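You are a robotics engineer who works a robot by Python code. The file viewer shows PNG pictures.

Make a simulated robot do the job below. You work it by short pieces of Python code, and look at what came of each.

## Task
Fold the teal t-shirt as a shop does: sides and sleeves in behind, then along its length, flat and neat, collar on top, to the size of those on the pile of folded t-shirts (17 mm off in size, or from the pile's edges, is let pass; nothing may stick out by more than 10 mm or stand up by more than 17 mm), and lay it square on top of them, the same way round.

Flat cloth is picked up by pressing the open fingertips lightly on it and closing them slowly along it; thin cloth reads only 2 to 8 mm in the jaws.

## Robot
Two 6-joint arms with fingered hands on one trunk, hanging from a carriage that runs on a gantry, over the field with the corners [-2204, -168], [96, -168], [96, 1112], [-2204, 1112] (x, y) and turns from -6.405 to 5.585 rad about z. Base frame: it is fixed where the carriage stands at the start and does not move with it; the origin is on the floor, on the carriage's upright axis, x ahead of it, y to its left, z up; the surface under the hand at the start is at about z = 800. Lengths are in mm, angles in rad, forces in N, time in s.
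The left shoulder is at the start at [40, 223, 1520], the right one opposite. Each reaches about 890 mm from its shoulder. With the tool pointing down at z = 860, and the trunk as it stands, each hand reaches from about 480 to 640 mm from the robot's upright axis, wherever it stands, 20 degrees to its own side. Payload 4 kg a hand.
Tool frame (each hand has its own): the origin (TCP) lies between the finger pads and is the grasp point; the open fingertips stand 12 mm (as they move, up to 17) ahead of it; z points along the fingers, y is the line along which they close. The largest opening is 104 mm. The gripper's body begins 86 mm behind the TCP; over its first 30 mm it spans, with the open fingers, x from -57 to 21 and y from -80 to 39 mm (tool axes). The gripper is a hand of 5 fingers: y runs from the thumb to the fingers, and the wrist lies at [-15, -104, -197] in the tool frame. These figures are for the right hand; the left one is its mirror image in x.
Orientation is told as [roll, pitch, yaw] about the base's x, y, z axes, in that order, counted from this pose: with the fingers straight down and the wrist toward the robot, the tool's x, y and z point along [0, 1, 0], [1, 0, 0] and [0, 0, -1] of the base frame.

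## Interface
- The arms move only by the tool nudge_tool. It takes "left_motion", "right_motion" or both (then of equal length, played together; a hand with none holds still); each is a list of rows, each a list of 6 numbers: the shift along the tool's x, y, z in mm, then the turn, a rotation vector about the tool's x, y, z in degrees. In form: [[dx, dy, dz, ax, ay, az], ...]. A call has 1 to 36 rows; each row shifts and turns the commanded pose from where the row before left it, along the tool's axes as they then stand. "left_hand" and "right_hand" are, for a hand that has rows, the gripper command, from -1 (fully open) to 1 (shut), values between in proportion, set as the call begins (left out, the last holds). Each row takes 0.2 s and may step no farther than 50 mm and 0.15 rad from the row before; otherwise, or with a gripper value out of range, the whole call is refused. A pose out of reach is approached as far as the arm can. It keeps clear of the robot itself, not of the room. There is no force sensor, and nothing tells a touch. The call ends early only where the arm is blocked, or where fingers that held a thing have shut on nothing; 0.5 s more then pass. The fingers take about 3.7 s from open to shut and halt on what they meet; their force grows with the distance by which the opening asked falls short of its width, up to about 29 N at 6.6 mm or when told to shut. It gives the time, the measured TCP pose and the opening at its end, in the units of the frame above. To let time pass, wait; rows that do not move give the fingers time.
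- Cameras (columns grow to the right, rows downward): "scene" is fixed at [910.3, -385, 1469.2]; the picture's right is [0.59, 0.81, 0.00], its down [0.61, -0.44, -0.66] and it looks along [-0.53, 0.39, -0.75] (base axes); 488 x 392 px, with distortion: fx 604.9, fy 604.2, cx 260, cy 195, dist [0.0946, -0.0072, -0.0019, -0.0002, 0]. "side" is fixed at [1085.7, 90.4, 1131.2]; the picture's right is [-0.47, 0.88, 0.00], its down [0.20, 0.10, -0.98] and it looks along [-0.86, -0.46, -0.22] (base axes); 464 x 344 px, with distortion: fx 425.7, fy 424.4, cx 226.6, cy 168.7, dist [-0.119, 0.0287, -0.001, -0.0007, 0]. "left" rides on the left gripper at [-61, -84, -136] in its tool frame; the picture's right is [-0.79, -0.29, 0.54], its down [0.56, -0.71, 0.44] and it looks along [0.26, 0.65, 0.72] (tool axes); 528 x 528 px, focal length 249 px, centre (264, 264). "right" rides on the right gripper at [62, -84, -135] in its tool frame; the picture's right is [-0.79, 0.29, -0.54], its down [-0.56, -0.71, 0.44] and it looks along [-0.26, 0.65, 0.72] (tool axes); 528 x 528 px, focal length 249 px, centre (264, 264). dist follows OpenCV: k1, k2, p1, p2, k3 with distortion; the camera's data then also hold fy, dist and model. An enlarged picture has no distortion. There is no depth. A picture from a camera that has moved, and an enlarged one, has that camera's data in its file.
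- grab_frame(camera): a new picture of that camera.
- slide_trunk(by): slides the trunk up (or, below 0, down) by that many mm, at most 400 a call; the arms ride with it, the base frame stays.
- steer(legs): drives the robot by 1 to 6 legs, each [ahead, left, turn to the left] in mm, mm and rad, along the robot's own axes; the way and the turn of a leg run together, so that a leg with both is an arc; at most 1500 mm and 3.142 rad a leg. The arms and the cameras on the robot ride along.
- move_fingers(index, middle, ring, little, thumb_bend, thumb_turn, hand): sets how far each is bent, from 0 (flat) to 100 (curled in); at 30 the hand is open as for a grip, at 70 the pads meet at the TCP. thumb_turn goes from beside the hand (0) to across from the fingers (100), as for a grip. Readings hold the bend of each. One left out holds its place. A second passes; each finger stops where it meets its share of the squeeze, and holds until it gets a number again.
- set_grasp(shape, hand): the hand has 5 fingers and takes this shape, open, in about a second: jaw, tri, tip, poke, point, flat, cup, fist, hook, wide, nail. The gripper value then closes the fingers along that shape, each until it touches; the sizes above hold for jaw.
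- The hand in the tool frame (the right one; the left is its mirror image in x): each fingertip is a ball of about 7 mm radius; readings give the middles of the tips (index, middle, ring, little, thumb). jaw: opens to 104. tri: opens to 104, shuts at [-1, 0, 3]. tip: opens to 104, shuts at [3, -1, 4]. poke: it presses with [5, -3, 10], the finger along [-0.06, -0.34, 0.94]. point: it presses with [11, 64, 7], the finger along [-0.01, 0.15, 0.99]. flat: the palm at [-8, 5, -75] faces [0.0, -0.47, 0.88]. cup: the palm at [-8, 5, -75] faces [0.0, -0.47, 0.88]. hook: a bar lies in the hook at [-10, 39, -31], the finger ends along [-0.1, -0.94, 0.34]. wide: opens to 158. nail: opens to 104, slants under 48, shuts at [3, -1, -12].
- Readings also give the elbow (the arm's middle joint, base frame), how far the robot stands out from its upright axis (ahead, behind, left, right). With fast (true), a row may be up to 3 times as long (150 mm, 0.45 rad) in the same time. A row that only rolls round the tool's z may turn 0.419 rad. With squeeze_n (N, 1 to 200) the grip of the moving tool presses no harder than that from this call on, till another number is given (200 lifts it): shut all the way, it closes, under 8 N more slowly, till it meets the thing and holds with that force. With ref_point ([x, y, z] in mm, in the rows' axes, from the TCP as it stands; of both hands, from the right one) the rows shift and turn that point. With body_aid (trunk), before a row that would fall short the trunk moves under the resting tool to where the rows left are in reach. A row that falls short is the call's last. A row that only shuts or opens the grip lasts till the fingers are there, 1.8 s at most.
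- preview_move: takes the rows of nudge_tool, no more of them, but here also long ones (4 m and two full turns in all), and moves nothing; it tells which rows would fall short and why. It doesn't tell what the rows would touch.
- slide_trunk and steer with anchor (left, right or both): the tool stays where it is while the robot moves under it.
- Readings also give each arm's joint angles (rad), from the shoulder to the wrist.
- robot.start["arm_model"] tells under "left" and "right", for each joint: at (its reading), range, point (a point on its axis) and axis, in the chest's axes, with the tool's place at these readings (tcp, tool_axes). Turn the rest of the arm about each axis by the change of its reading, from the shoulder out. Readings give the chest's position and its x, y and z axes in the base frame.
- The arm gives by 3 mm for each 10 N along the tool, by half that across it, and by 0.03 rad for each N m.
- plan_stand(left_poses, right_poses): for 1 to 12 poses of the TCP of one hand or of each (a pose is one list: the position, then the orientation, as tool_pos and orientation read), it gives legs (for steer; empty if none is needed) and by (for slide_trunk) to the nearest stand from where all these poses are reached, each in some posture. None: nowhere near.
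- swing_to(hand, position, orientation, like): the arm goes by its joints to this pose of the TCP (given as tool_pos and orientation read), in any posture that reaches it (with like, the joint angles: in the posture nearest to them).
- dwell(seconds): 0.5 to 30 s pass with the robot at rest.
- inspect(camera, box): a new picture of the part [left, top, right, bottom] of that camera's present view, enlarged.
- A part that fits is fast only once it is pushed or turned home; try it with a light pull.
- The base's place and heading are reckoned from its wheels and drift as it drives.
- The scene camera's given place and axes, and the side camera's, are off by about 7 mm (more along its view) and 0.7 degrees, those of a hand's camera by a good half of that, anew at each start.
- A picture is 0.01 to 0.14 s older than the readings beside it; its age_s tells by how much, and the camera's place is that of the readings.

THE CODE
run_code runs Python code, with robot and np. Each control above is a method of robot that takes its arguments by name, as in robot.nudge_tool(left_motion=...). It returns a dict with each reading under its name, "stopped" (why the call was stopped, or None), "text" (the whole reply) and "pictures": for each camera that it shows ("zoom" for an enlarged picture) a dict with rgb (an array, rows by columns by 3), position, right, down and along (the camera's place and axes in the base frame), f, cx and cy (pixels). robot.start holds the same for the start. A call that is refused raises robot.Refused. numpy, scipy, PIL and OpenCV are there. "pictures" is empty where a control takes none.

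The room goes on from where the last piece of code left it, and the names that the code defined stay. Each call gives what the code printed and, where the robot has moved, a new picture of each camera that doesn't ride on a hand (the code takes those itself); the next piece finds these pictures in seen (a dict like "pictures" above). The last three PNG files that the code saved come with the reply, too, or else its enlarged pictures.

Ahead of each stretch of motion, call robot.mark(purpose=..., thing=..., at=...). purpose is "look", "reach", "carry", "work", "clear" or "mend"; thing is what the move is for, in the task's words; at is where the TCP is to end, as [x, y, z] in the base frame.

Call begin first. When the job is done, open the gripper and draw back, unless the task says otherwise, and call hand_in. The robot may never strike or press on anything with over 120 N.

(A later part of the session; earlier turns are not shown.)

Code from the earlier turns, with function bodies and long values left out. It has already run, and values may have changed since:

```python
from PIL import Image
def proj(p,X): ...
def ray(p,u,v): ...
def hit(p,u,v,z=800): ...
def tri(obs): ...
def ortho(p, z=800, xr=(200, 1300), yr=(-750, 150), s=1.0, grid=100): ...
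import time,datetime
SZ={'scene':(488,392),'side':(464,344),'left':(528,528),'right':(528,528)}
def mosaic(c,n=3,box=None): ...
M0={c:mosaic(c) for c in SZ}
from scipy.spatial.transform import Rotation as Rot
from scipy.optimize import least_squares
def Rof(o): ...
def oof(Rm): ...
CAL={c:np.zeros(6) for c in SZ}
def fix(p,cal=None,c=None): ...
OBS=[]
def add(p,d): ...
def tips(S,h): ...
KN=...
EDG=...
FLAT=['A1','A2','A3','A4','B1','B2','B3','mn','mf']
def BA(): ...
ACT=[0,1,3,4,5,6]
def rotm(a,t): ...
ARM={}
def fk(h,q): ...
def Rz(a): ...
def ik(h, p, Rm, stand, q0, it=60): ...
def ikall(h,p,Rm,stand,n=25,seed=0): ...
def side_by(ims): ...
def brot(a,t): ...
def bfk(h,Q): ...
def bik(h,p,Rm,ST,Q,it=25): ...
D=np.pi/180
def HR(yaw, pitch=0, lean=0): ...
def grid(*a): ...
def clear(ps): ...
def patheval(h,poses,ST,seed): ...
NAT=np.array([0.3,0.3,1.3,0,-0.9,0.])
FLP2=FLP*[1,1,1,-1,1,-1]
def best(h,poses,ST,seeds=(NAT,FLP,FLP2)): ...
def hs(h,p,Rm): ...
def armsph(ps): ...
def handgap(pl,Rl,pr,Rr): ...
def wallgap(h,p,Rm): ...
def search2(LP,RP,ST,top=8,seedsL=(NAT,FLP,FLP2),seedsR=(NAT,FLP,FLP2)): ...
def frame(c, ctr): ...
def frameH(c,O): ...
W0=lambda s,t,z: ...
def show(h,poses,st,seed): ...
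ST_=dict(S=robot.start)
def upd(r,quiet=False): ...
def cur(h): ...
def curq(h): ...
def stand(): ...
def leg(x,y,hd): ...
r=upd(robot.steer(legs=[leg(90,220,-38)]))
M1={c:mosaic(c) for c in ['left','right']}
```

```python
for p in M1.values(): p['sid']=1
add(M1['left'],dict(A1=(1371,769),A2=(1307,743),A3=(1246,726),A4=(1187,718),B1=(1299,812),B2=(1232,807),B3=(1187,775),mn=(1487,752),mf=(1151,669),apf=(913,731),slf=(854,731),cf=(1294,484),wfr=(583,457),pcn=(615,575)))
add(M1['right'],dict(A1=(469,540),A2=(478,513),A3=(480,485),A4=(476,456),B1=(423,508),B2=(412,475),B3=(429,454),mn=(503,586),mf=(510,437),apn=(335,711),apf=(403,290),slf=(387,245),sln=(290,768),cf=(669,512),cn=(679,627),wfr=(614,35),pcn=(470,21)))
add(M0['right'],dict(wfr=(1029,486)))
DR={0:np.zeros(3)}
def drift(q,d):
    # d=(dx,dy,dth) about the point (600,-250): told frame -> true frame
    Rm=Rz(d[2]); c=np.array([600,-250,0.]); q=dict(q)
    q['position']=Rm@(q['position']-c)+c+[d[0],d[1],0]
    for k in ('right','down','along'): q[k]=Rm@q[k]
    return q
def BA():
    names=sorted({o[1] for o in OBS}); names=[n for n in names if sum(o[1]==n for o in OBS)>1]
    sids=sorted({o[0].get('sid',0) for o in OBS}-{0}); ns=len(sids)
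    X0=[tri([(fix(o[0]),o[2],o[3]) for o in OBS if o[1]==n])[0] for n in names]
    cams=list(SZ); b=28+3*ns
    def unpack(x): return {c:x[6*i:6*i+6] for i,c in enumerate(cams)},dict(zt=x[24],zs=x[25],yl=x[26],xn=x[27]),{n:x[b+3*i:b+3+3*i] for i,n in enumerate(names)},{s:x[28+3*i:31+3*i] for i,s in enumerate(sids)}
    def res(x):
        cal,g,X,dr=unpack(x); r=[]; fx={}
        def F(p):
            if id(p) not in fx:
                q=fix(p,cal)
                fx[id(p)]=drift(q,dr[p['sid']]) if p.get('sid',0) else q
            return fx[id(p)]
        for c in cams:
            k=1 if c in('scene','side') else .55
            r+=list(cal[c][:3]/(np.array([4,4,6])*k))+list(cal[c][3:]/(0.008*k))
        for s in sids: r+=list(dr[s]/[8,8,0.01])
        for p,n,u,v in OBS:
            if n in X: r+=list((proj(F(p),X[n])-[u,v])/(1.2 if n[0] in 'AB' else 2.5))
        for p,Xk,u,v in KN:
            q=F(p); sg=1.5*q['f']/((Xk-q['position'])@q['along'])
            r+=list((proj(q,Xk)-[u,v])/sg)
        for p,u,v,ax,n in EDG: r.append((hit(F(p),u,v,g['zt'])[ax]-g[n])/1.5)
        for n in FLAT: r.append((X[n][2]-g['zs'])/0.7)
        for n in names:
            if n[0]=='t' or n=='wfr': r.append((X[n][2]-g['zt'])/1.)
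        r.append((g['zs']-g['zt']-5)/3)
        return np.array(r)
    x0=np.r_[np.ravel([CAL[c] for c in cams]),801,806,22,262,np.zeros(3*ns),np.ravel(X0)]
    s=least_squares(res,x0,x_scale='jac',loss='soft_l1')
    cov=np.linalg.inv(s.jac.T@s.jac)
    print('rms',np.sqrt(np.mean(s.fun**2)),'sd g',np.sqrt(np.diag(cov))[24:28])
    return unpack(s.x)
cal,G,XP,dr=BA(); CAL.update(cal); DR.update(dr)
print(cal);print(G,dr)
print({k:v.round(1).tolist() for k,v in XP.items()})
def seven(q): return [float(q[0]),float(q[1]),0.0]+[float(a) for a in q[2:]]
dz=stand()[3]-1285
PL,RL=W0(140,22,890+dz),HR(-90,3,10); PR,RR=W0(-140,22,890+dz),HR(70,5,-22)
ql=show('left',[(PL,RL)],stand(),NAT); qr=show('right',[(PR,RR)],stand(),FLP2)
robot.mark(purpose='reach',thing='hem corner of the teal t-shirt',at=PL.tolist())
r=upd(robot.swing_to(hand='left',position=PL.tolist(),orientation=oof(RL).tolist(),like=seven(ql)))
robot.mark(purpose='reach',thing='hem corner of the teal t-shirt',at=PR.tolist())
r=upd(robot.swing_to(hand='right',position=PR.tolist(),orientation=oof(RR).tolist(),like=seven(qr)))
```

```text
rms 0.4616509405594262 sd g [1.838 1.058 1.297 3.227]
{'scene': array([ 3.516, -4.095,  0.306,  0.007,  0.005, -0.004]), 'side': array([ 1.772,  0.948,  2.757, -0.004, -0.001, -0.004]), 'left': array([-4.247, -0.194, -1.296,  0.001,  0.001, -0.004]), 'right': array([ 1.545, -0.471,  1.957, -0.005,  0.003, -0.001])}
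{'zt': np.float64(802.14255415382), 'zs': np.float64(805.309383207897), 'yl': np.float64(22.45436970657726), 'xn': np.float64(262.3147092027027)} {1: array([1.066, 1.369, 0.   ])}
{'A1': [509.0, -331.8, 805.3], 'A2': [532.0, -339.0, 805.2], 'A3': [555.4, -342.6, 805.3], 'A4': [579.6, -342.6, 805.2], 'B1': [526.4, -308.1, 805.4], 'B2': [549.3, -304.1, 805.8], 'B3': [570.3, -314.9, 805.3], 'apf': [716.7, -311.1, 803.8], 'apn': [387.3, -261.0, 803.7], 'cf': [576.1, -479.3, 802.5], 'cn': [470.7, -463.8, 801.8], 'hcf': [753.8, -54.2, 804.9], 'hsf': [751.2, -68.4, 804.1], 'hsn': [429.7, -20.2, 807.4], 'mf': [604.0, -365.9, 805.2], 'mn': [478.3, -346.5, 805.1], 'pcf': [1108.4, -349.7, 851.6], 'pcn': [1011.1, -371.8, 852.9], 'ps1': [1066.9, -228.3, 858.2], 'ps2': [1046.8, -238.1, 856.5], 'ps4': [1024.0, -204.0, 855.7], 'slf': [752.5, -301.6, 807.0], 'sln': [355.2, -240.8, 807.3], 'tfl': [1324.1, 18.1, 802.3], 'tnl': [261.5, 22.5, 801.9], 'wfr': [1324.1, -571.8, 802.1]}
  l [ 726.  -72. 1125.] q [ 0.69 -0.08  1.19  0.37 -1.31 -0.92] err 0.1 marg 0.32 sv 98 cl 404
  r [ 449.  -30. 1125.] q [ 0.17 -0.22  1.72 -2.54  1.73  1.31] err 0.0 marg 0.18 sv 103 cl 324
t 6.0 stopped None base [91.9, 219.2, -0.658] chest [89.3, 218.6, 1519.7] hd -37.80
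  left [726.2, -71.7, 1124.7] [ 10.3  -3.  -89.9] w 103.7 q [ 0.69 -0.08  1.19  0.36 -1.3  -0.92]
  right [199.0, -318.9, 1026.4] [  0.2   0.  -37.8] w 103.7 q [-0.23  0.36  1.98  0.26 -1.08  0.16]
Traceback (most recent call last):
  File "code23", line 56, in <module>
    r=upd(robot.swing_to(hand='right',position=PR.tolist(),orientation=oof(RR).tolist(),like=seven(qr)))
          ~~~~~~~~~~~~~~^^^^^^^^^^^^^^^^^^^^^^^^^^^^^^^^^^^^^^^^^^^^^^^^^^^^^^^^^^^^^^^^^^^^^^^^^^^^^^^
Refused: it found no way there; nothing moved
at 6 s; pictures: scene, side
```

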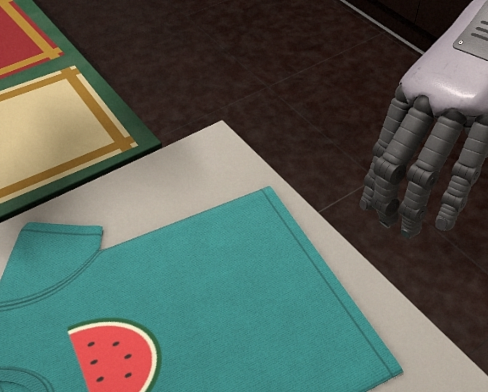

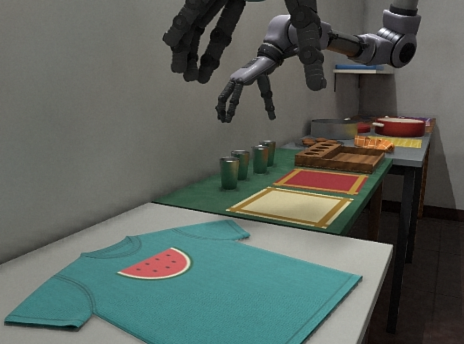

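```python
def rel(p0,Ra,p1,Rb): return [float(a) for a in np.r_[Ra.T@(np.asarray(p1)-p0),Rot.from_matrix(Ra.T@Rb).as_rotvec()/D]]
def wfk(h,q,st=None):
    st=stand() if st is None else st
    p,Rm,ps,_=fk(h,q); Rs=Rz(st[2]); c=np.array([st[0],st[1],st[3]])
    return Rs@p+c,Rs@Rm,ps@Rs.T+c
p0,Ra=cur('right')
print(robot.preview_move(right_motion=[rel(p0,Ra,PR,RR)])['text'])
print(robot.plan_stand(right_poses=[PR.tolist()+oof(RR).tolist()])['text'])
for u in np.linspace(0,1,11):
    q=curq('right')*(1-u)+qr*u; p,Rm,ps=wfk('right',q)
    d=np.linalg.norm(np.cross(p-p0,(PR-p0)/np.linalg.norm(PR-p0)))
    print(round(u,1),p.round(),round(d),round(handgap(*cur('left'),p,Rm)))
```

```text
right hand would fall short: row 1 (row 1: the arm would meet the robot's body; short by 153.0 mm and 0.733 rad; the last pose is in reach with the trunk moved by 50.0 mm; with body_aid the robot looks for a place from which the rows are in reach)
right fingertips at the last pose, as now bent (base frame): [[461.0, 28.0, 1123.0], [480.0, 22.0, 1130.0], [496.0, 15.0, 1141.0], [509.0, 4.0, 1167.0], [430.0, -85.0, 1118.0]]
legs: [[-11.5, 26.5, 0.0]]
by: 0.0
0.0 [ 199. -319. 1026.] 0 485
0.1 [ 241. -373. 1083.] 89 465
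0.2 [ 280. -397. 1156.] 170 443
0.3 [ 322. -388. 1229.] 234 415
0.4 [ 367. -346. 1286.] 271 383
0.5 [ 412. -283. 1316.] 276 331
0.6 [ 453. -210. 1314.] 248 254
0.7 [ 483. -142. 1282.] 194 178
0.8 [ 493.  -86. 1229.] 126 133
0.9 [ 482.  -49. 1172.] 58 112
1.0 [ 449.  -29. 1125.] 0 127
at 6 s; pictures: scene, side
```

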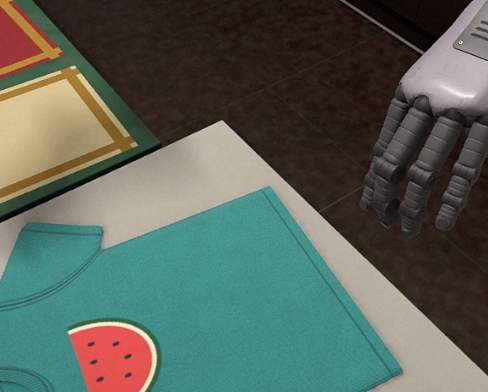

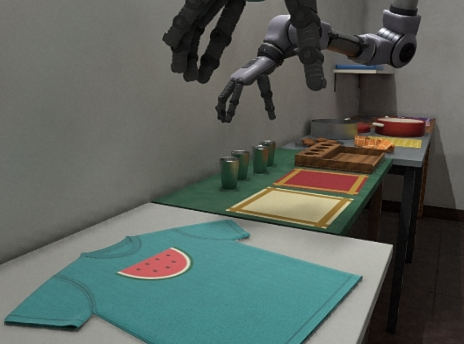

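```python
def feas(h,p,Rm):
    r=robot.plan_stand(**{h+'_poses':[list(map(float,p))+oof(Rm).tolist()]})
    return r['legs'] is not None and len(r['legs'])==0 and abs(r['by'])<1
t0=time.time()
for q1 in [-0.4,-0.1,0.15,0.4,0.7]:
    row=[]
    for q2 in [-0.05,-0.1,-0.15,-0.2,-0.25,-0.3,-0.35]:
        p,Rm,_=wfk('right',[q1,q2,min(1.9,1.8-q1),-2.5,1.5,1.2])
        row.append(int(feas('right',p,Rm)))
    print(q1,row)
print(time.time()-t0)
```

```text
-0.4 [1, 1, 1, 0, 0, 0, 0]
-0.1 [1, 1, 1, 1, 0, 0, 0]
0.15 [1, 1, 1, 0, 0, 0, 0]
0.4 [1, 1, 1, 1, 0, 0, 0]
0.7 [0, 0, 0, 0, 0, 0, 0]
16.28531813621521
at 6 s; pictures: scene, side
```

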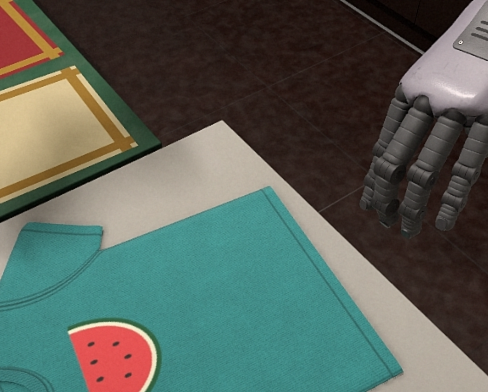

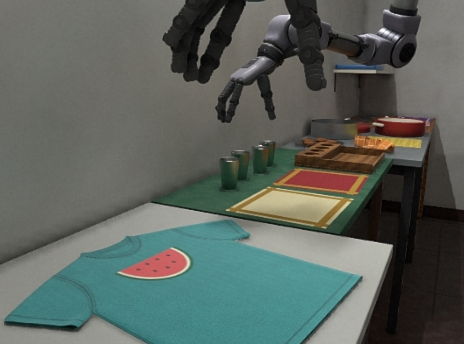

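```python
for h in ARM: ARM[h]['rng'][1,0]=-0.25
st=stand().copy(); st[3]=1300
show('left',[(W0(140,t,z),HR(-90,pt,10)) for t,z,pt in ((27,812,3),(20,870,0))],st,NAT)
for psi,ln in [(70,-28),(65,-25),(60,-22)]:
    print(psi,ln); show('right',[(W0(-143,t,z),HR(psi,pt,ln)) for t,z,pt in ((27,812,5),(22,870,12))],st,FLP2)
dz=stand()[3]-1300
PR,RR=W0(-143,22,875+dz),HR(66,12,-26)
qr=show('right',[(PR,RR)],stand(),FLP2); print(feas('right',PR,RR))
robot.mark(purpose='reach',thing='hem corner of the teal t-shirt',at=PR.tolist())
r=upd(robot.swing_to(hand='right',position=PR.tolist(),orientation=oof(RR).tolist(),like=seven(qr)))
```

```text
l [725. -77. 812.] q [ 0.71 -0.08  0.87  0.42 -1.03 -1.05] err 0.0 marg 0.17 sv 68 cl 92
  l [726. -70. 870.] q [ 0.71 -0.09  1.06  0.33 -1.24 -0.95] err 0.0 marg 0.16 sv 88 cl 154
70 -28
  r [446. -34. 812.] q [ 0.06 -0.16  1.53 -2.45  1.42  1.06] err 0.1 marg 0.09 sv 104 cl 64
  r [446. -29. 870.] q [ 0.08 -0.15  1.63 -2.33  1.52  1.18] err 0.0 marg 0.10 sv 106 cl 77
65 -25
  r [446. -34. 812.] q [ 0.05 -0.17  1.55 -2.5   1.4   1.16] err 0.0 marg 0.08 sv 103 cl 66
  r [446. -29. 870.] q [ 0.07 -0.16  1.65 -2.38  1.5   1.27] err 0.0 marg 0.09 sv 105 cl 79
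60 -22
  r [446. -34. 812.] q [ 0.04 -0.19  1.57 -2.54  1.39  1.26] err 0.0 marg 0.06 sv 103 cl 68
  r [446. -29. 870.] q [ 0.06 -0.17  1.67 -2.42  1.49  1.36] err 0.0 marg 0.08 sv 104 cl 80
  r [ 446.  -29. 1095.] q [ 0.07 -0.16  1.66 -2.37  1.51  1.26] err 0.0 marg 0.09 sv 105 cl 299
True
t 10.4 stopped None base [91.9, 219.2, -0.658] chest [89.5, 218.6, 1519.7] hd -37.80
  left [726.3, -72.1, 1124.6] [ 10.3  -3.  -89.9] w 103.7 q [ 0.69 -0.08  1.19  0.36 -1.3  -0.92]
  right [446.1, -28.9, 1094.8] [-26. -12.  66.] w 103.7 q [ 0.07 -0.16  1.66 -2.37  1.52  1.26]
at 10 s; pictures: scene, side
```

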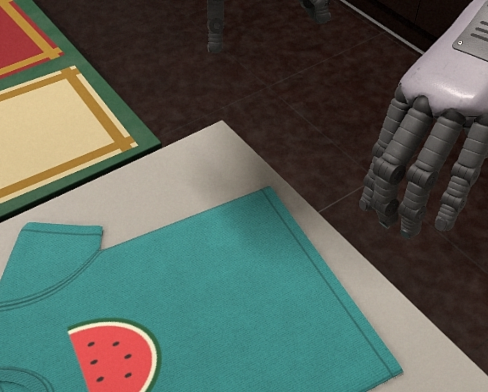

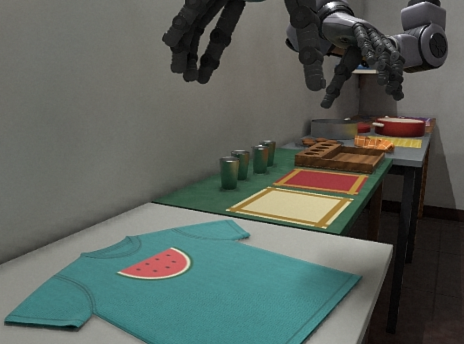

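```python
M2={c:mosaic(c) for c in ['left','right']}; S2=ST_['S']
for p in M2.values(): p['sid']=1
Image.fromarray(M2['left']['rgb']).save('a.png');Image.fromarray(M2['right']['rgb']).save('b.png')
robot.mark(purpose='reach',thing='hem corners of the teal t-shirt',at=[726,-72,905])
r=upd(robot.slide_trunk(by=-220))
```

```text
t 13.7 stopped None base [91.9, 219.2, -0.658] chest [89.4, 218.6, 1299.8] hd -37.80
  left [726.6, -72.0, 905.7] [ 10.2  -2.9 -90. ] w 103.7 q [ 0.7  -0.08  1.19  0.36 -1.31 -0.92]
  right [446.3, -29.1, 875.7] [-26.  -12.1  66. ] w 103.7 q [ 0.07 -0.16  1.66 -2.37  1.52  1.26]
at 14 s; pictures: scene, side, a.png, b.png
```

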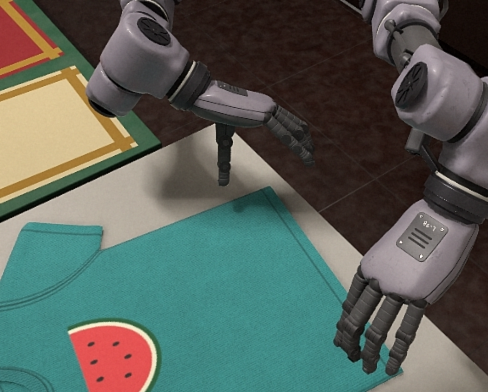

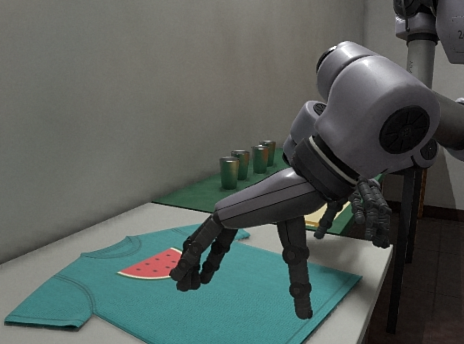

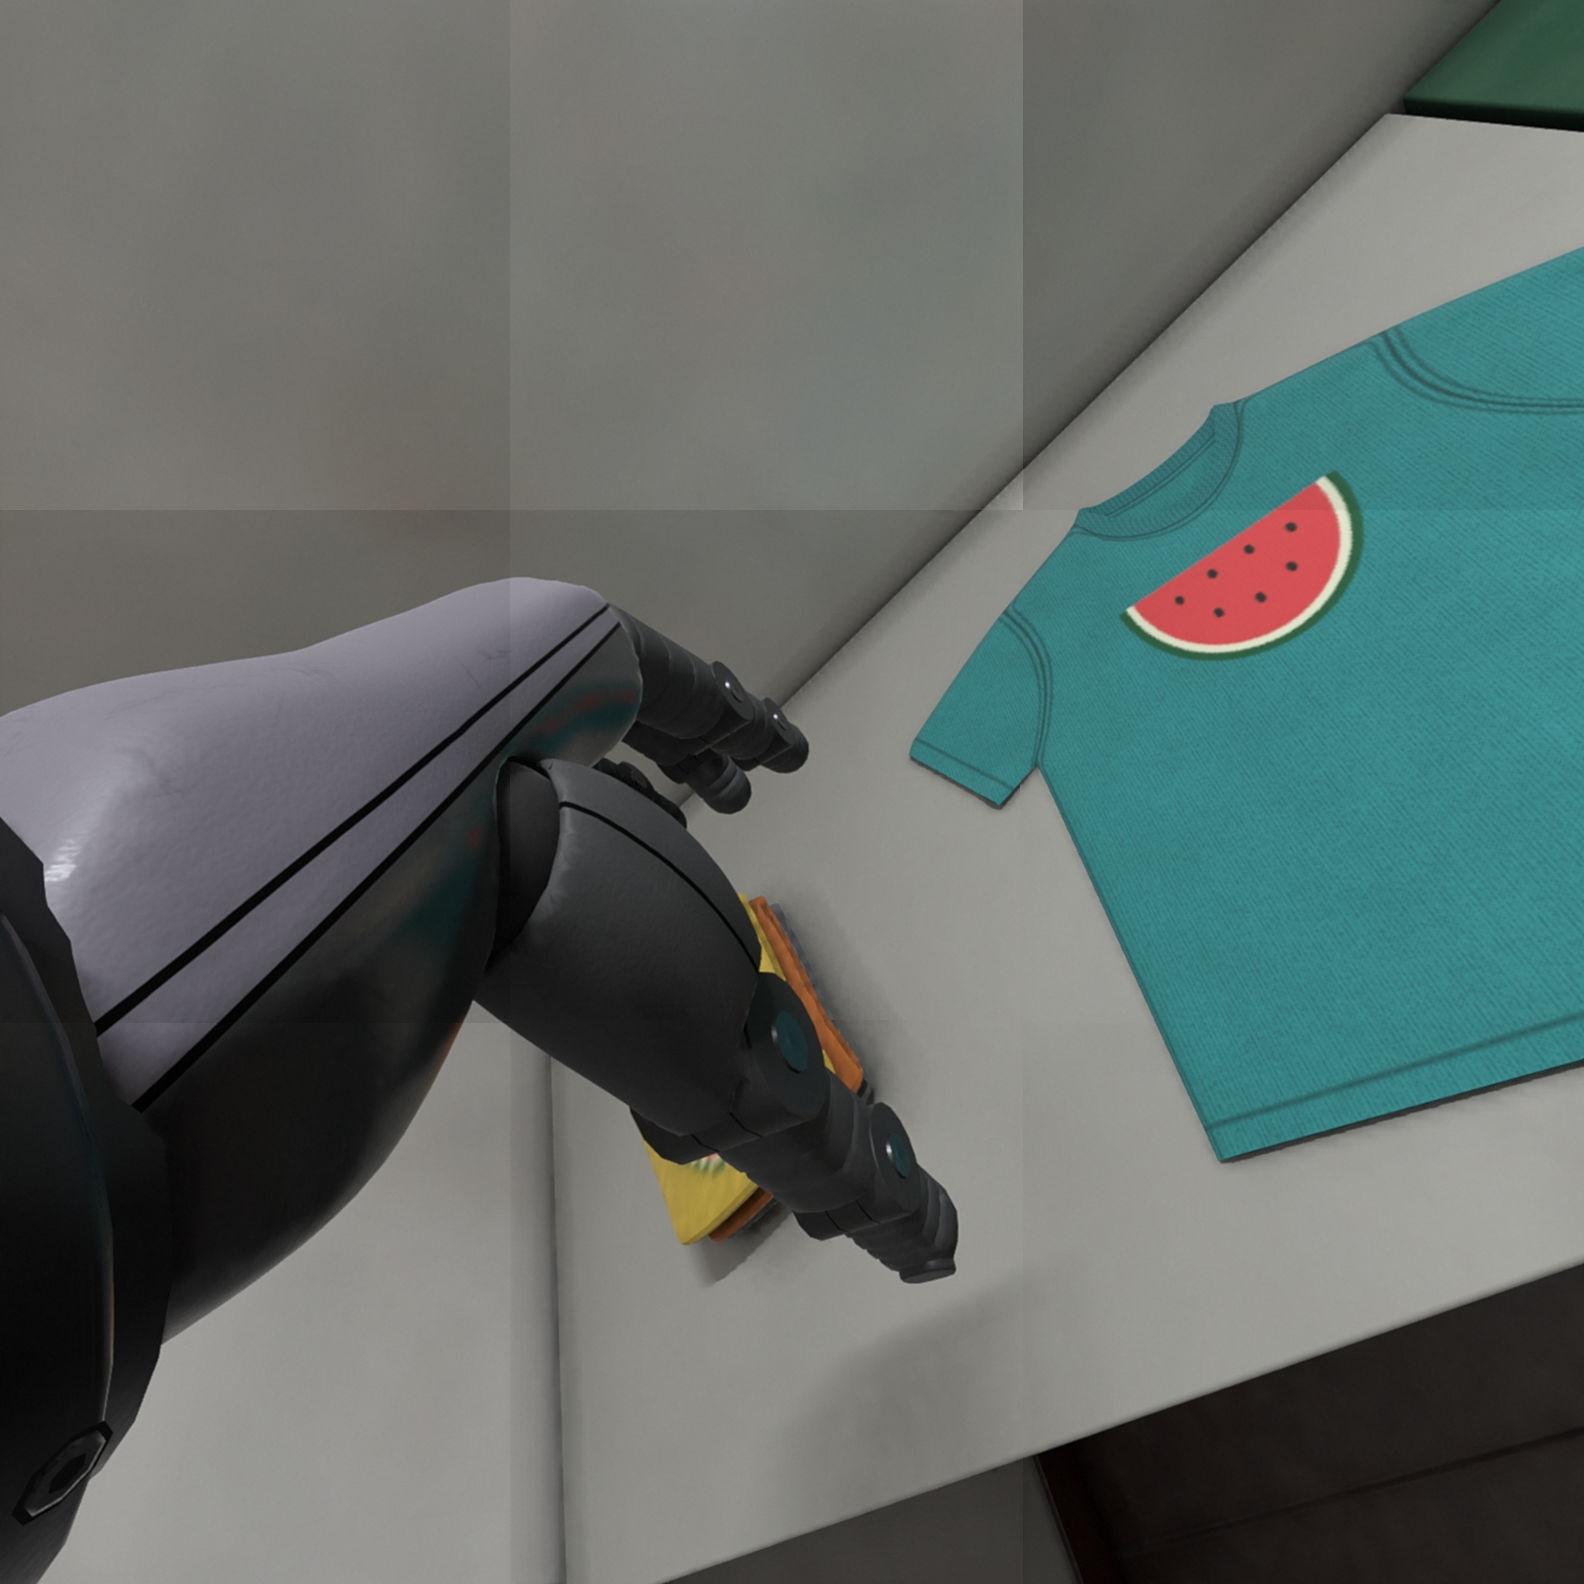

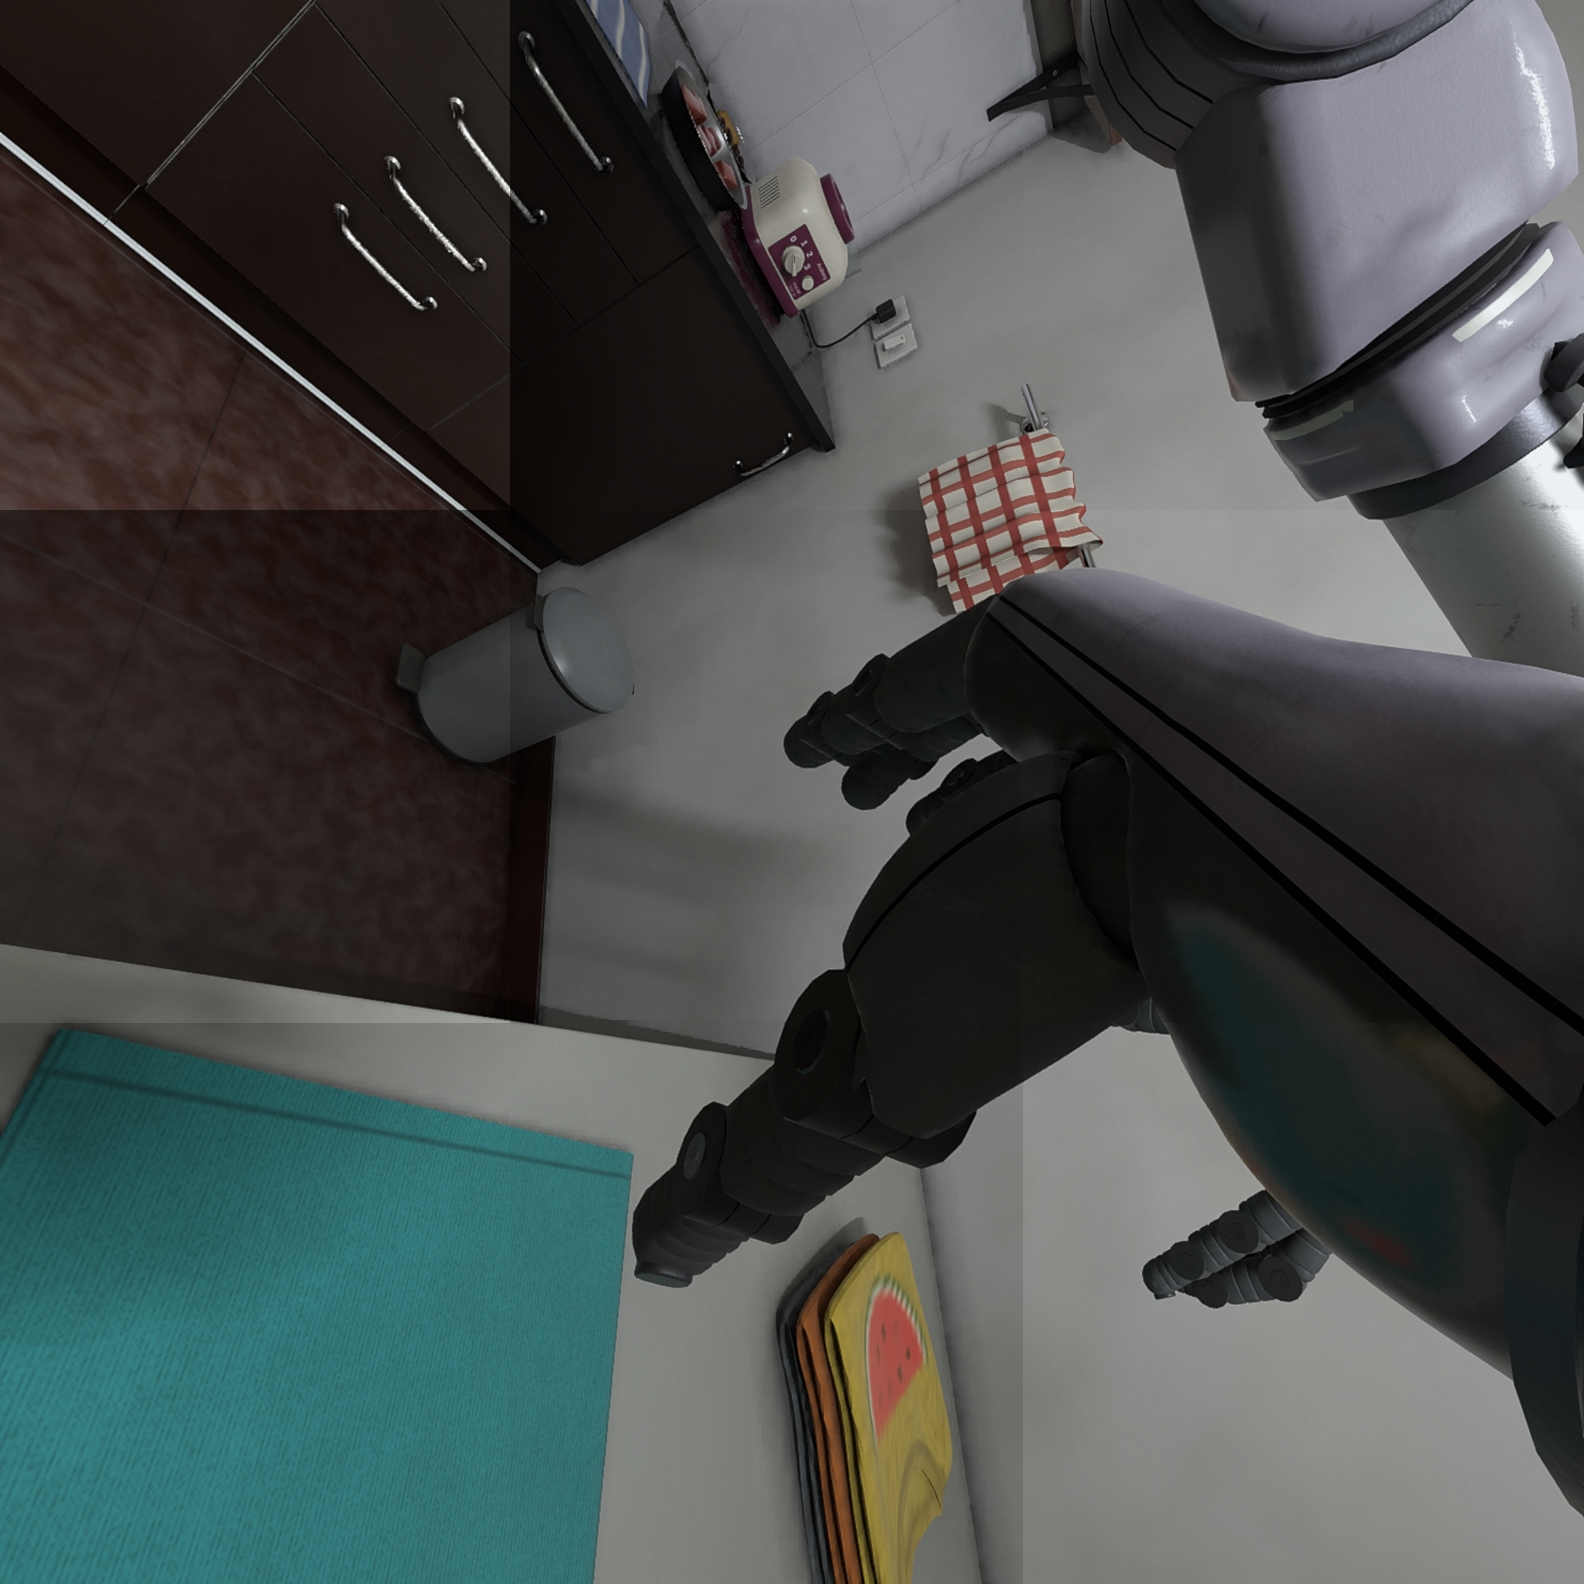

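```python
add(M2['left'],dict(A1=(1291,527),A2=(1249,549),A3=(1212,574),A4=(1180,600),B1=(1292,566),B2=(1260,597),B3=(1219,612),mn=(1321,479),mf=(1128,609),apf=(1040,765),slf=(999,805),cf=(1080,510),cn=(1214,406),hcf=(1222,1160),hsf=(1208,1129)))
add(M2['right'],dict(hcf=(633,1154),hsf=(630,1177),hsn=(42,1073)))
EDG+=[(M2['left'],665,1583,1,'yl'),(M2['left'],1035,1455,1,'yl'),(M2['left'],1583,1263,1,'yl'),(M2['left'],1400,115,0,'xn'),(M2['left'],1583,131,0,'xn'),(M2['right'],0,944,1,'yl'),(M2['right'],537,1022,1,'yl'),(M2['right'],770,1057,1,'yl')]
M3={c:mosaic(c) for c in ['left','right']}; S3=ST_['S']
for p in M3.values(): p['sid']=1
Image.fromarray(M3['left']['rgb']).save('a.png');Image.fromarray(M3['right']['rgb']).save('b.png')
z=robot.inspect(camera='side',box=[300,0,464,170])['pictures']['zoom']; Image.fromarray(z['rgb']).resize((928,688)).save('c.png')
```

```text
at 14 s; pictures: a.png, b.png, c.png
```

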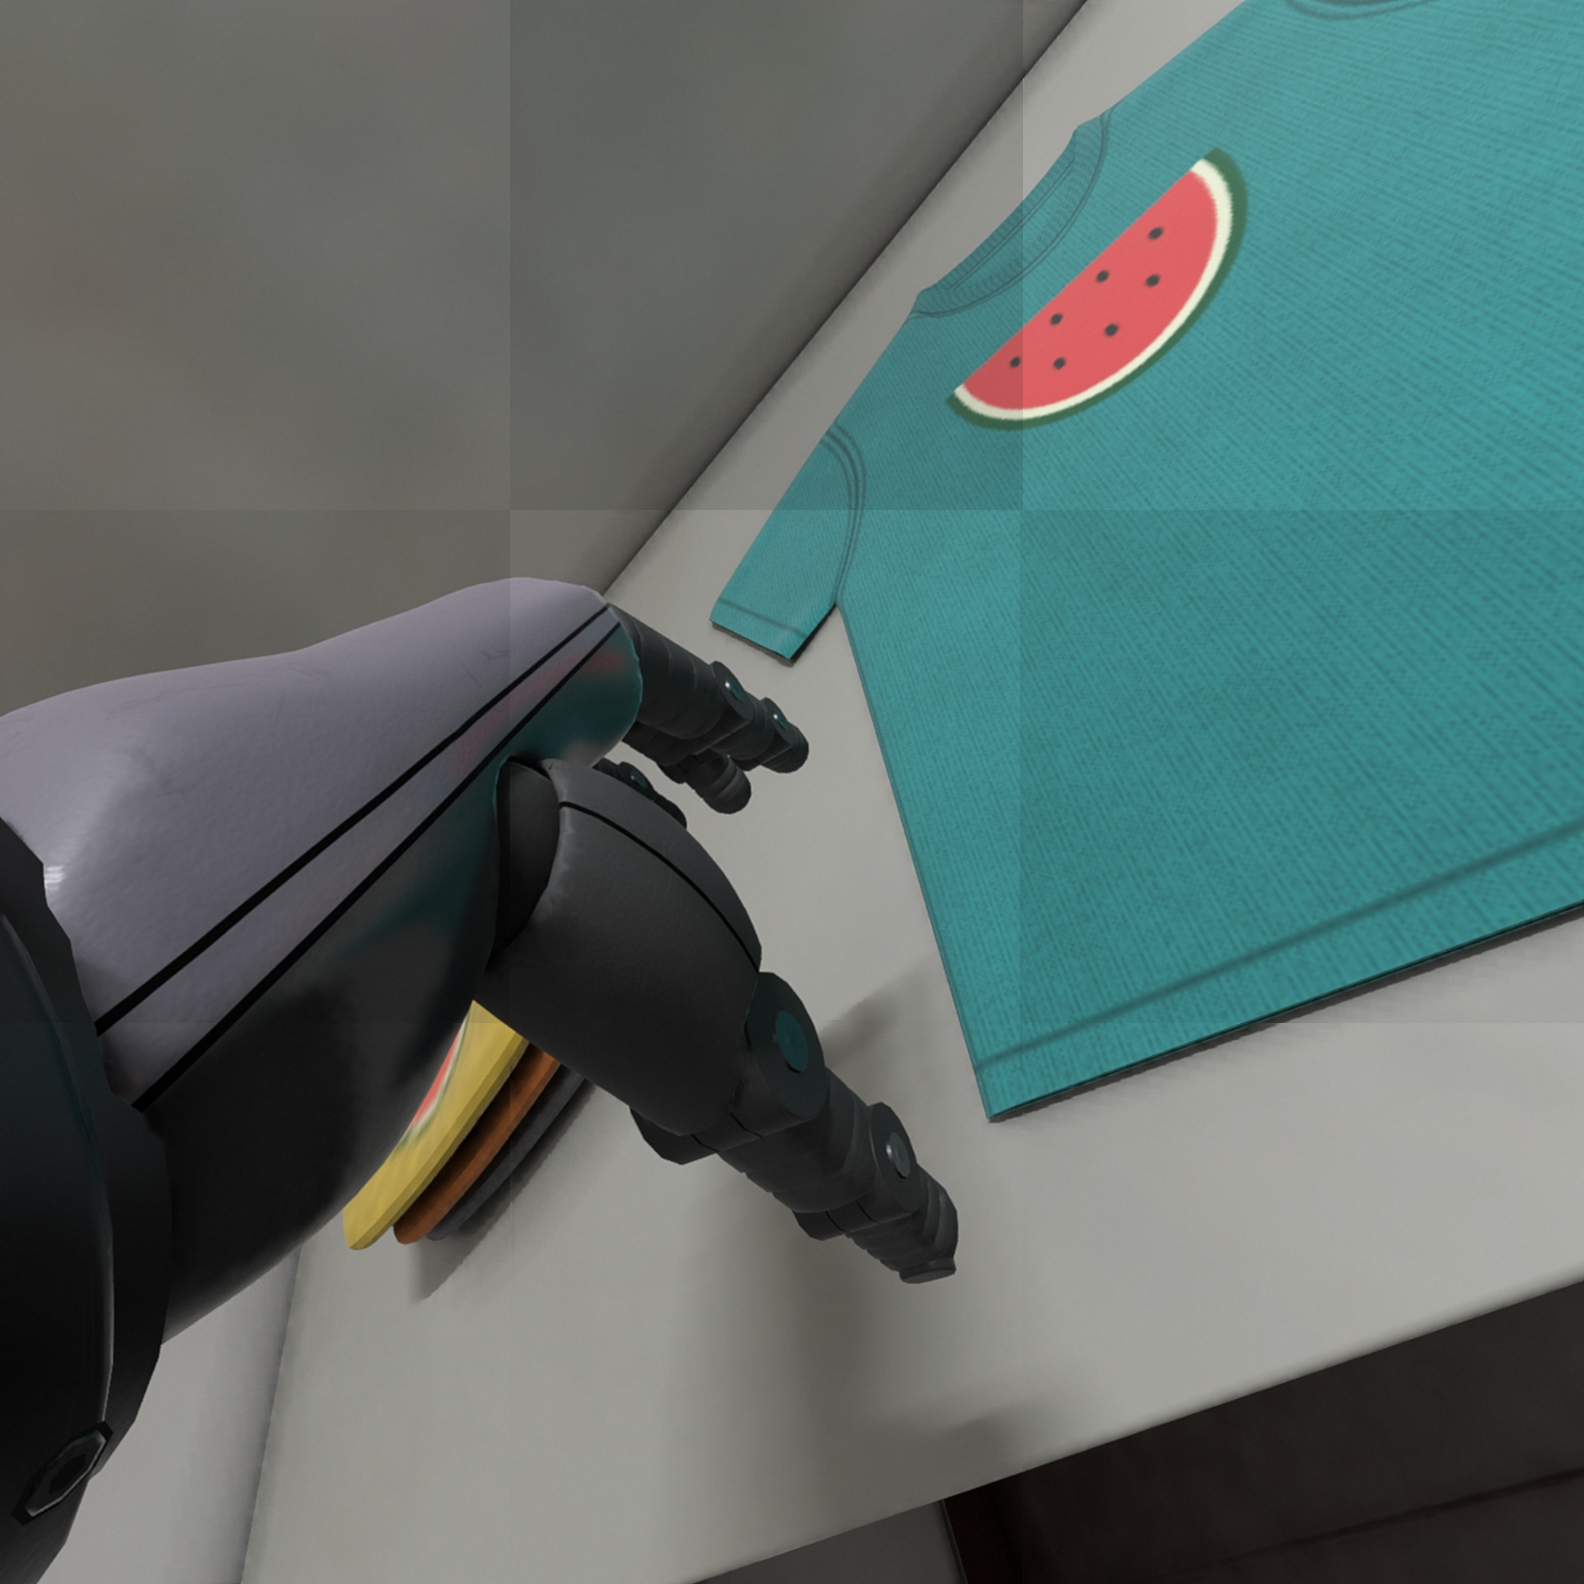

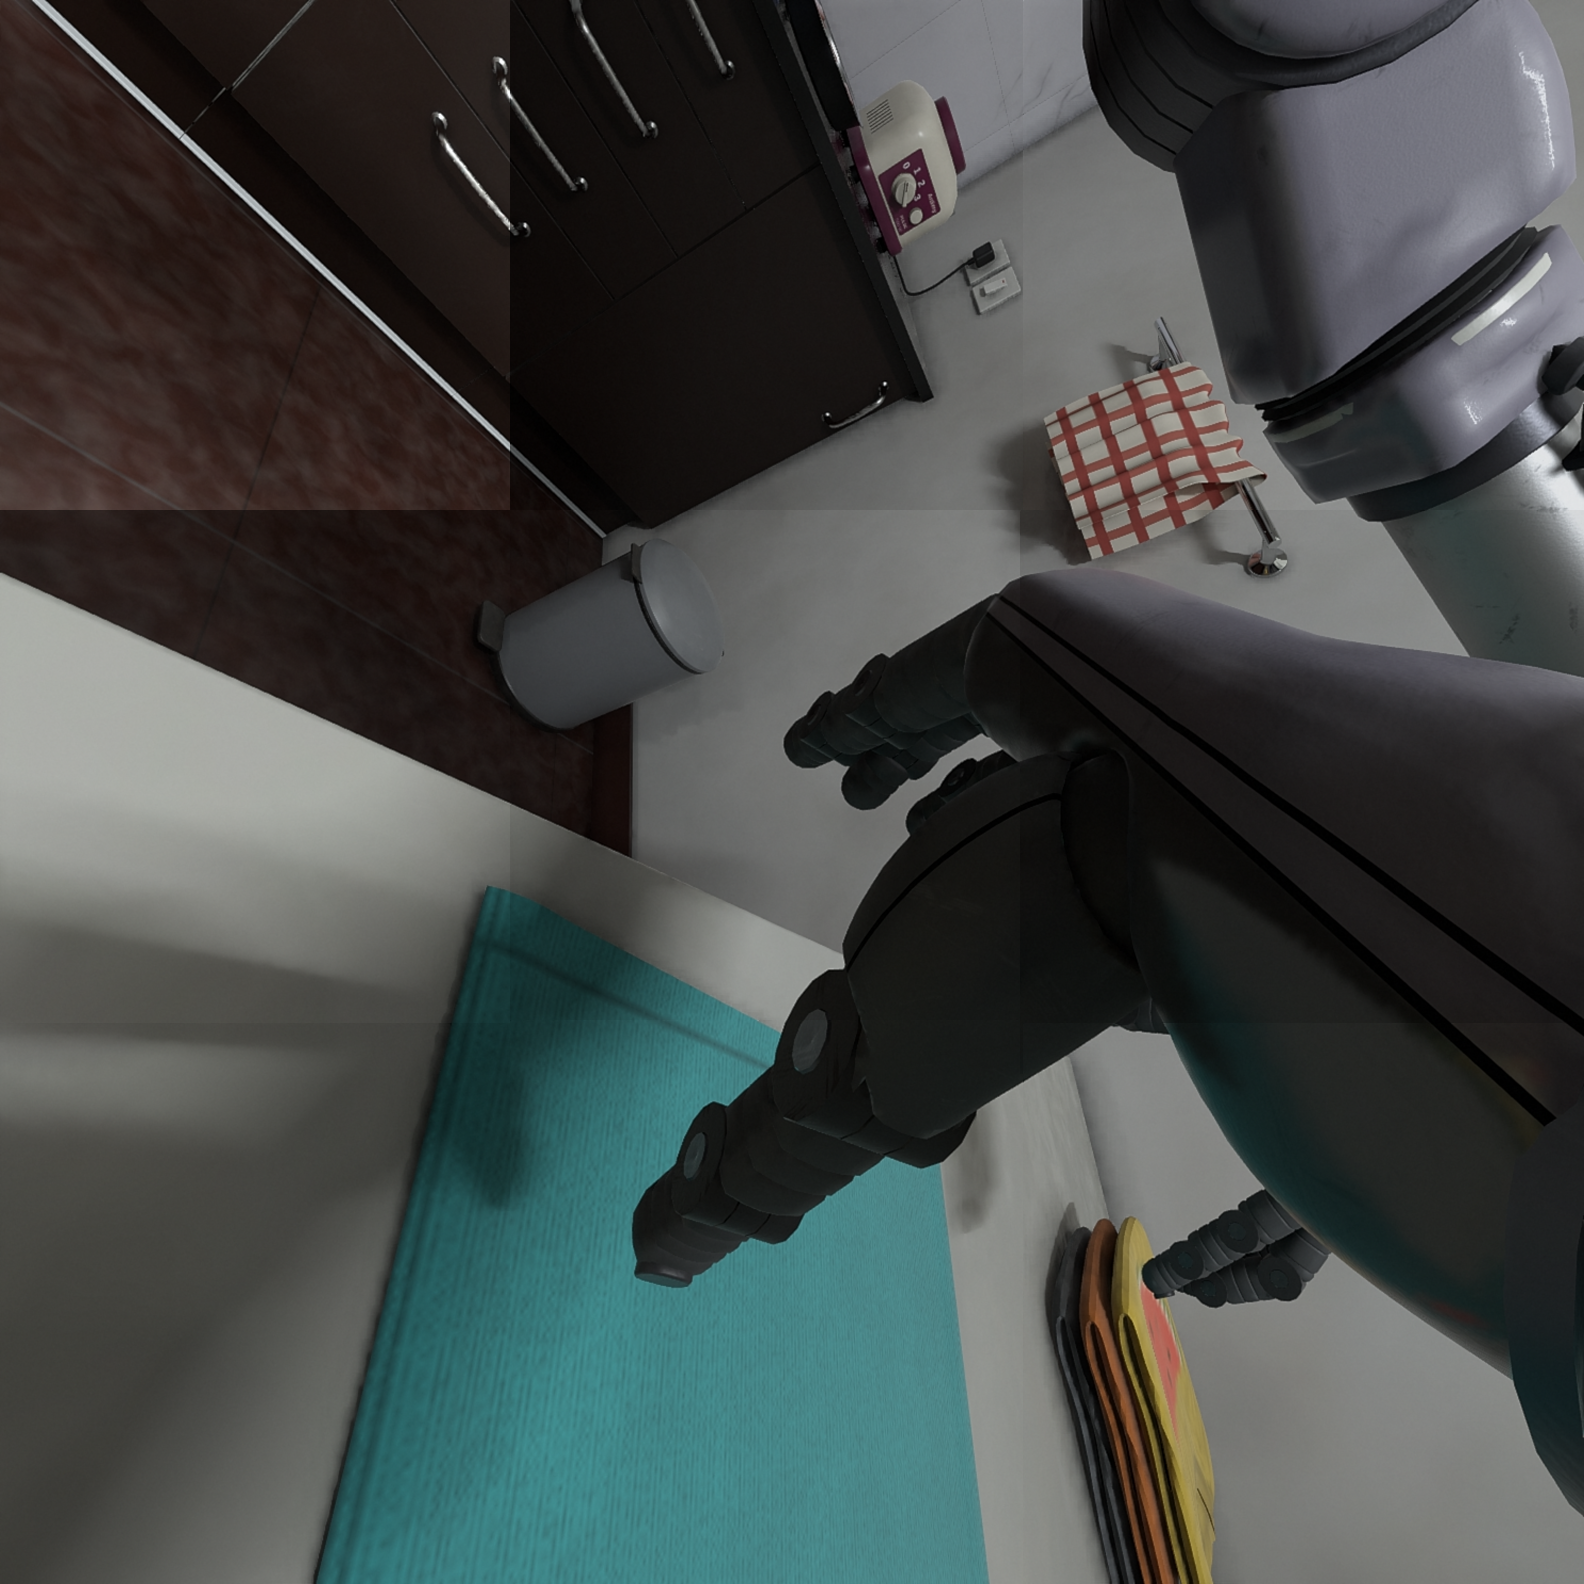

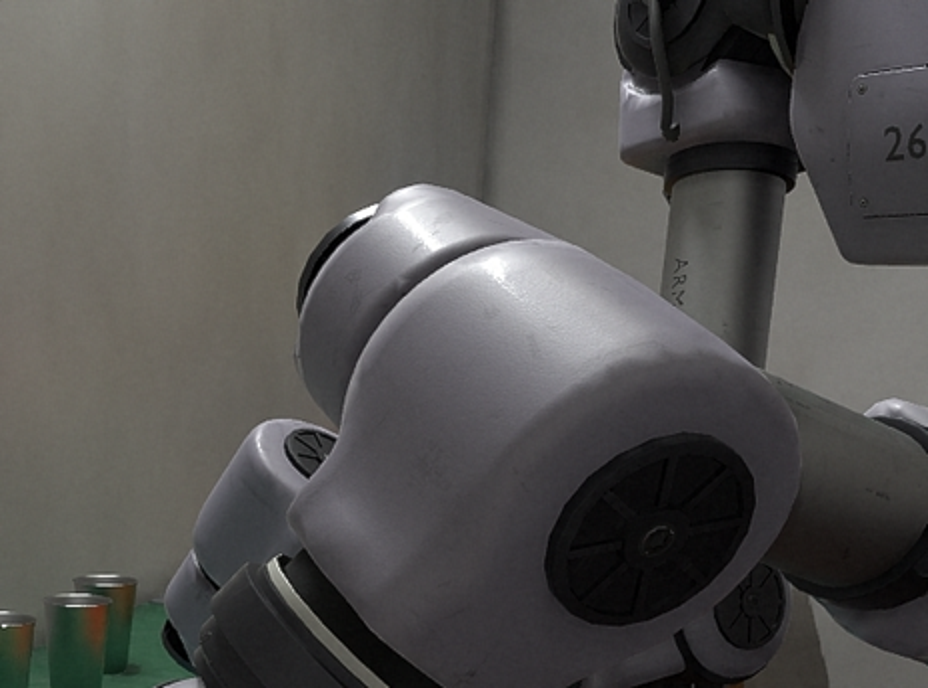

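```python
add(M3['left'],dict(A1=(1156,233),A2=(1102,276),A3=(1056,319),A4=(1015,362),B1=(1153,281),B2=(1111,330),B3=(1060,364),mn=(1198,161),mf=(957,389),apf=(837,600),slf=(790,657),cf=(922,291),cn=(1075,129),hcf=(991,1117),hsf=(977,1070)))
add(M3['right'],dict(hsn=(474,937)))
EDG+=[(M3['left'],697,1583,1,'yl'),(M3['left'],945,1499,1,'yl'),(M3['left'],1583,1280,1,'yl'),(M3['right'],0,573,1,'yl'),(M3['right'],510,803,1,'yl'),(M3['right'],840,953,1,'yl')]
cal,G,XP,dr=BA(); CAL.update(cal); DR.update(dr)
print(cal);print(G,dr)
print({k:v.round(1).tolist() for k,v in XP.items()})
CMD={h:cur(h) for h in ARM}
from scipy.spatial.transform import Slerp
from scipy.interpolate import CubicSpline, PchipInterpolator
def path(h,wps,n,start=None,ease=True,knots=None):
    # smooth path through waypoints -> n absolute poses
    p0,Ra=start or CMD[h]
    Ps=np.array([p0]+[w[0] for w in wps],float); Rs=Rot.from_matrix([Ra]+[w[1] for w in wps])
    if knots is None:
        d=np.linalg.norm(np.diff(Ps,axis=0),axis=1)+100*(Rs[:-1].inv()*Rs[1:]).magnitude()+1e-3
        k=np.r_[0,np.cumsum(d)]/d.sum()
    else: k=np.array(knots,float)
    u=np.arange(1,n+1)/n
    if ease: u=0.55*u+0.45*(3*u**2-2*u**3)
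    u=np.clip(u,0,1); k[-1]=1
    P=PchipInterpolator(k,Ps)(u); Rr=Slerp(k,Rs)(u).as_matrix()
    return list(zip(P,Rr))
def rows(h,poses):
    a=CMD[h]; out=[]
    for b in poses: out.append(rel(*a,*b)); a=b
    return out
def grip(w): return float(np.clip(1-2*w/104,-1,1))
def go(L=None,R=None,lw=None,rw=None,preview=False,**kw):
    a={}
    if L: a['left_motion']=rows('left',L)
    if R: a['right_motion']=rows('right',R)
    if preview:
        print(robot.preview_move(**a)['text']); return
    if lw is not None: a['left_hand']=grip(lw)
    if rw is not None: a['right_hand']=grip(rw)
    r=upd(robot.nudge_tool(**a,**kw))
    for h,P in (('left',L),('right',R)):
        if P:
            CMD[h]=P[-1]; p,Rm=cur(h)
            print('  ',h,'meas-cmd',(p-P[-1][0]).round(1),(Rot.from_matrix(Rm@P[-1][1].T).as_rotvec()/D).round(1),'tips',tips(r,h)[[0,1,2,4]].round(1).tolist())
    if r['stopped']: print(r['text'][:600])
    return r
def sync():
    for h in ARM: CMD[h]=cur(h)
L=path('left',[(W0(140,26,838),HR(-92,3,10))],12); R=path('right',[(W0(-141,24,838),HR(70,7,-28))],12)
go(L,R,preview=True)
robot.mark(purpose='reach',thing='hem corners of the teal t-shirt',at=L[-1][0].tolist())
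r=go(L,R,45,45)
print(r['left_fingertips'],r['right_fingertips'],r['left_bend'])
```

```text
rms 0.5166992124751181 sd g [1.202 0.769 0.635 1.701]
{'scene': array([ 4.4  , -2.617, -1.487,  0.009,  0.003, -0.005]), 'side': array([ 0.927,  1.057,  1.652, -0.005,  0.   , -0.004]), 'left': array([-4.518,  0.13 , -3.317, -0.002, -0.001, -0.004]), 'right': array([ 2.303,  0.546, -0.134, -0.007,  0.001, -0.002])}
{'zt': np.float64(799.9813212444997), 'zs': np.float64(803.9008617293728), 'yl': np.float64(24.212956280648783), 'xn': np.float64(257.65466376132935)} {1: array([ 0.084, -0.069,  0.001])}
{'A1': [507.4, -332.4, 803.9], 'A2': [530.5, -339.7, 803.9], 'A3': [554.2, -343.3, 803.9], 'A4': [578.4, -343.3, 803.9], 'B1': [524.8, -308.6, 803.9], 'B2': [548.1, -304.6, 804.3], 'B3': [569.1, -315.4, 803.9], 'apf': [715.5, -311.5, 802.4], 'apn': [385.0, -261.3, 802.5], 'cf': [574.7, -480.5, 801.1], 'cn': [469.0, -465.4, 800.4], 'hcf': [752.9, -53.5, 803.9], 'hsf': [750.6, -67.9, 803.4], 'hsn': [425.1, -18.3, 804.3], 'mf': [603.1, -366.7, 803.7], 'mn': [476.4, -347.3, 803.8], 'pcf': [1111.5, -350.4, 848.9], 'pcn': [1013.2, -372.7, 850.7], 'ps1': [1069.7, -228.1, 855.8], 'ps2': [1049.3, -238.0, 854.2], 'ps4': [1026.3, -203.7, 853.4], 'slf': [752.2, -302.0, 805.6], 'sln': [352.7, -241.0, 806.2], 'tfl': [1326.4, 19.9, 800.0], 'tnl': [256.8, 23.6, 799.9], 'wfr': [1325.7, -572.7, 799.9]}
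every row is in reach
left fingertips at the last pose, as now bent (base frame): [[712.0, -133.0, 835.0], [733.0, -135.0, 838.0], [753.0, -135.0, 845.0], [774.0, -131.0, 867.0], [727.0, -17.0, 832.0]]
right fingertips at the last pose, as now bent (base frame): [[460.0, 26.0, 836.0], [478.0, 20.0, 845.0], [493.0, 13.0, 858.0], [503.0, 2.0, 885.0], [429.0, -86.0, 828.0]]
t 16.6 stopped None base [91.9, 219.2, -0.658] chest [89.3, 218.6, 1299.8] hd -37.80
  left [724.6, -74.8, 836.7] [  9.7  -3.2 -92. ] w 45.1 q [ 0.7  -0.07  0.97  0.44 -1.13 -1.05]
  right [448.0, -30.7, 836.8] [-27.8  -7.   70.1] w 45.8 q [ 0.07 -0.17  1.58 -2.43  1.48  1.11]
   left meas-cmd [-0.9  1.1 -1.3] [-0.2  0.3 -0. ] tips [[716.1, -103.5, 833.5], [733.6, -104.2, 835.9], [751.4, -105.1, 843.1], [726.6, -44.1, 832.1]]
   right meas-cmd [ 0.   0.7 -1.2] [0.1 0.2 0.1] tips [[454.0, -0.7, 833.1], [468.0, -6.6, 841.4], [481.9, -12.2, 854.1], [439.7, -58.7, 830.6]]
[[-8.2, 28.8, 3.5], [9.5, 29.0, 4.1], [28.3, 29.6, 0.0], [48.7, 29.4, -11.6], [0.4, -31.0, 3.0]] [[7.5, 29.6, 4.4], [-9.8, 29.8, 4.1], [-29.0, 30.8, -0.2], [-50.1, 31.5, -11.9], [-0.3, -29.7, 3.1]] [53.0, 53.0, 52.0, 53.0, 53.0, 100.0]
at 17 s; pictures: scene, side
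```

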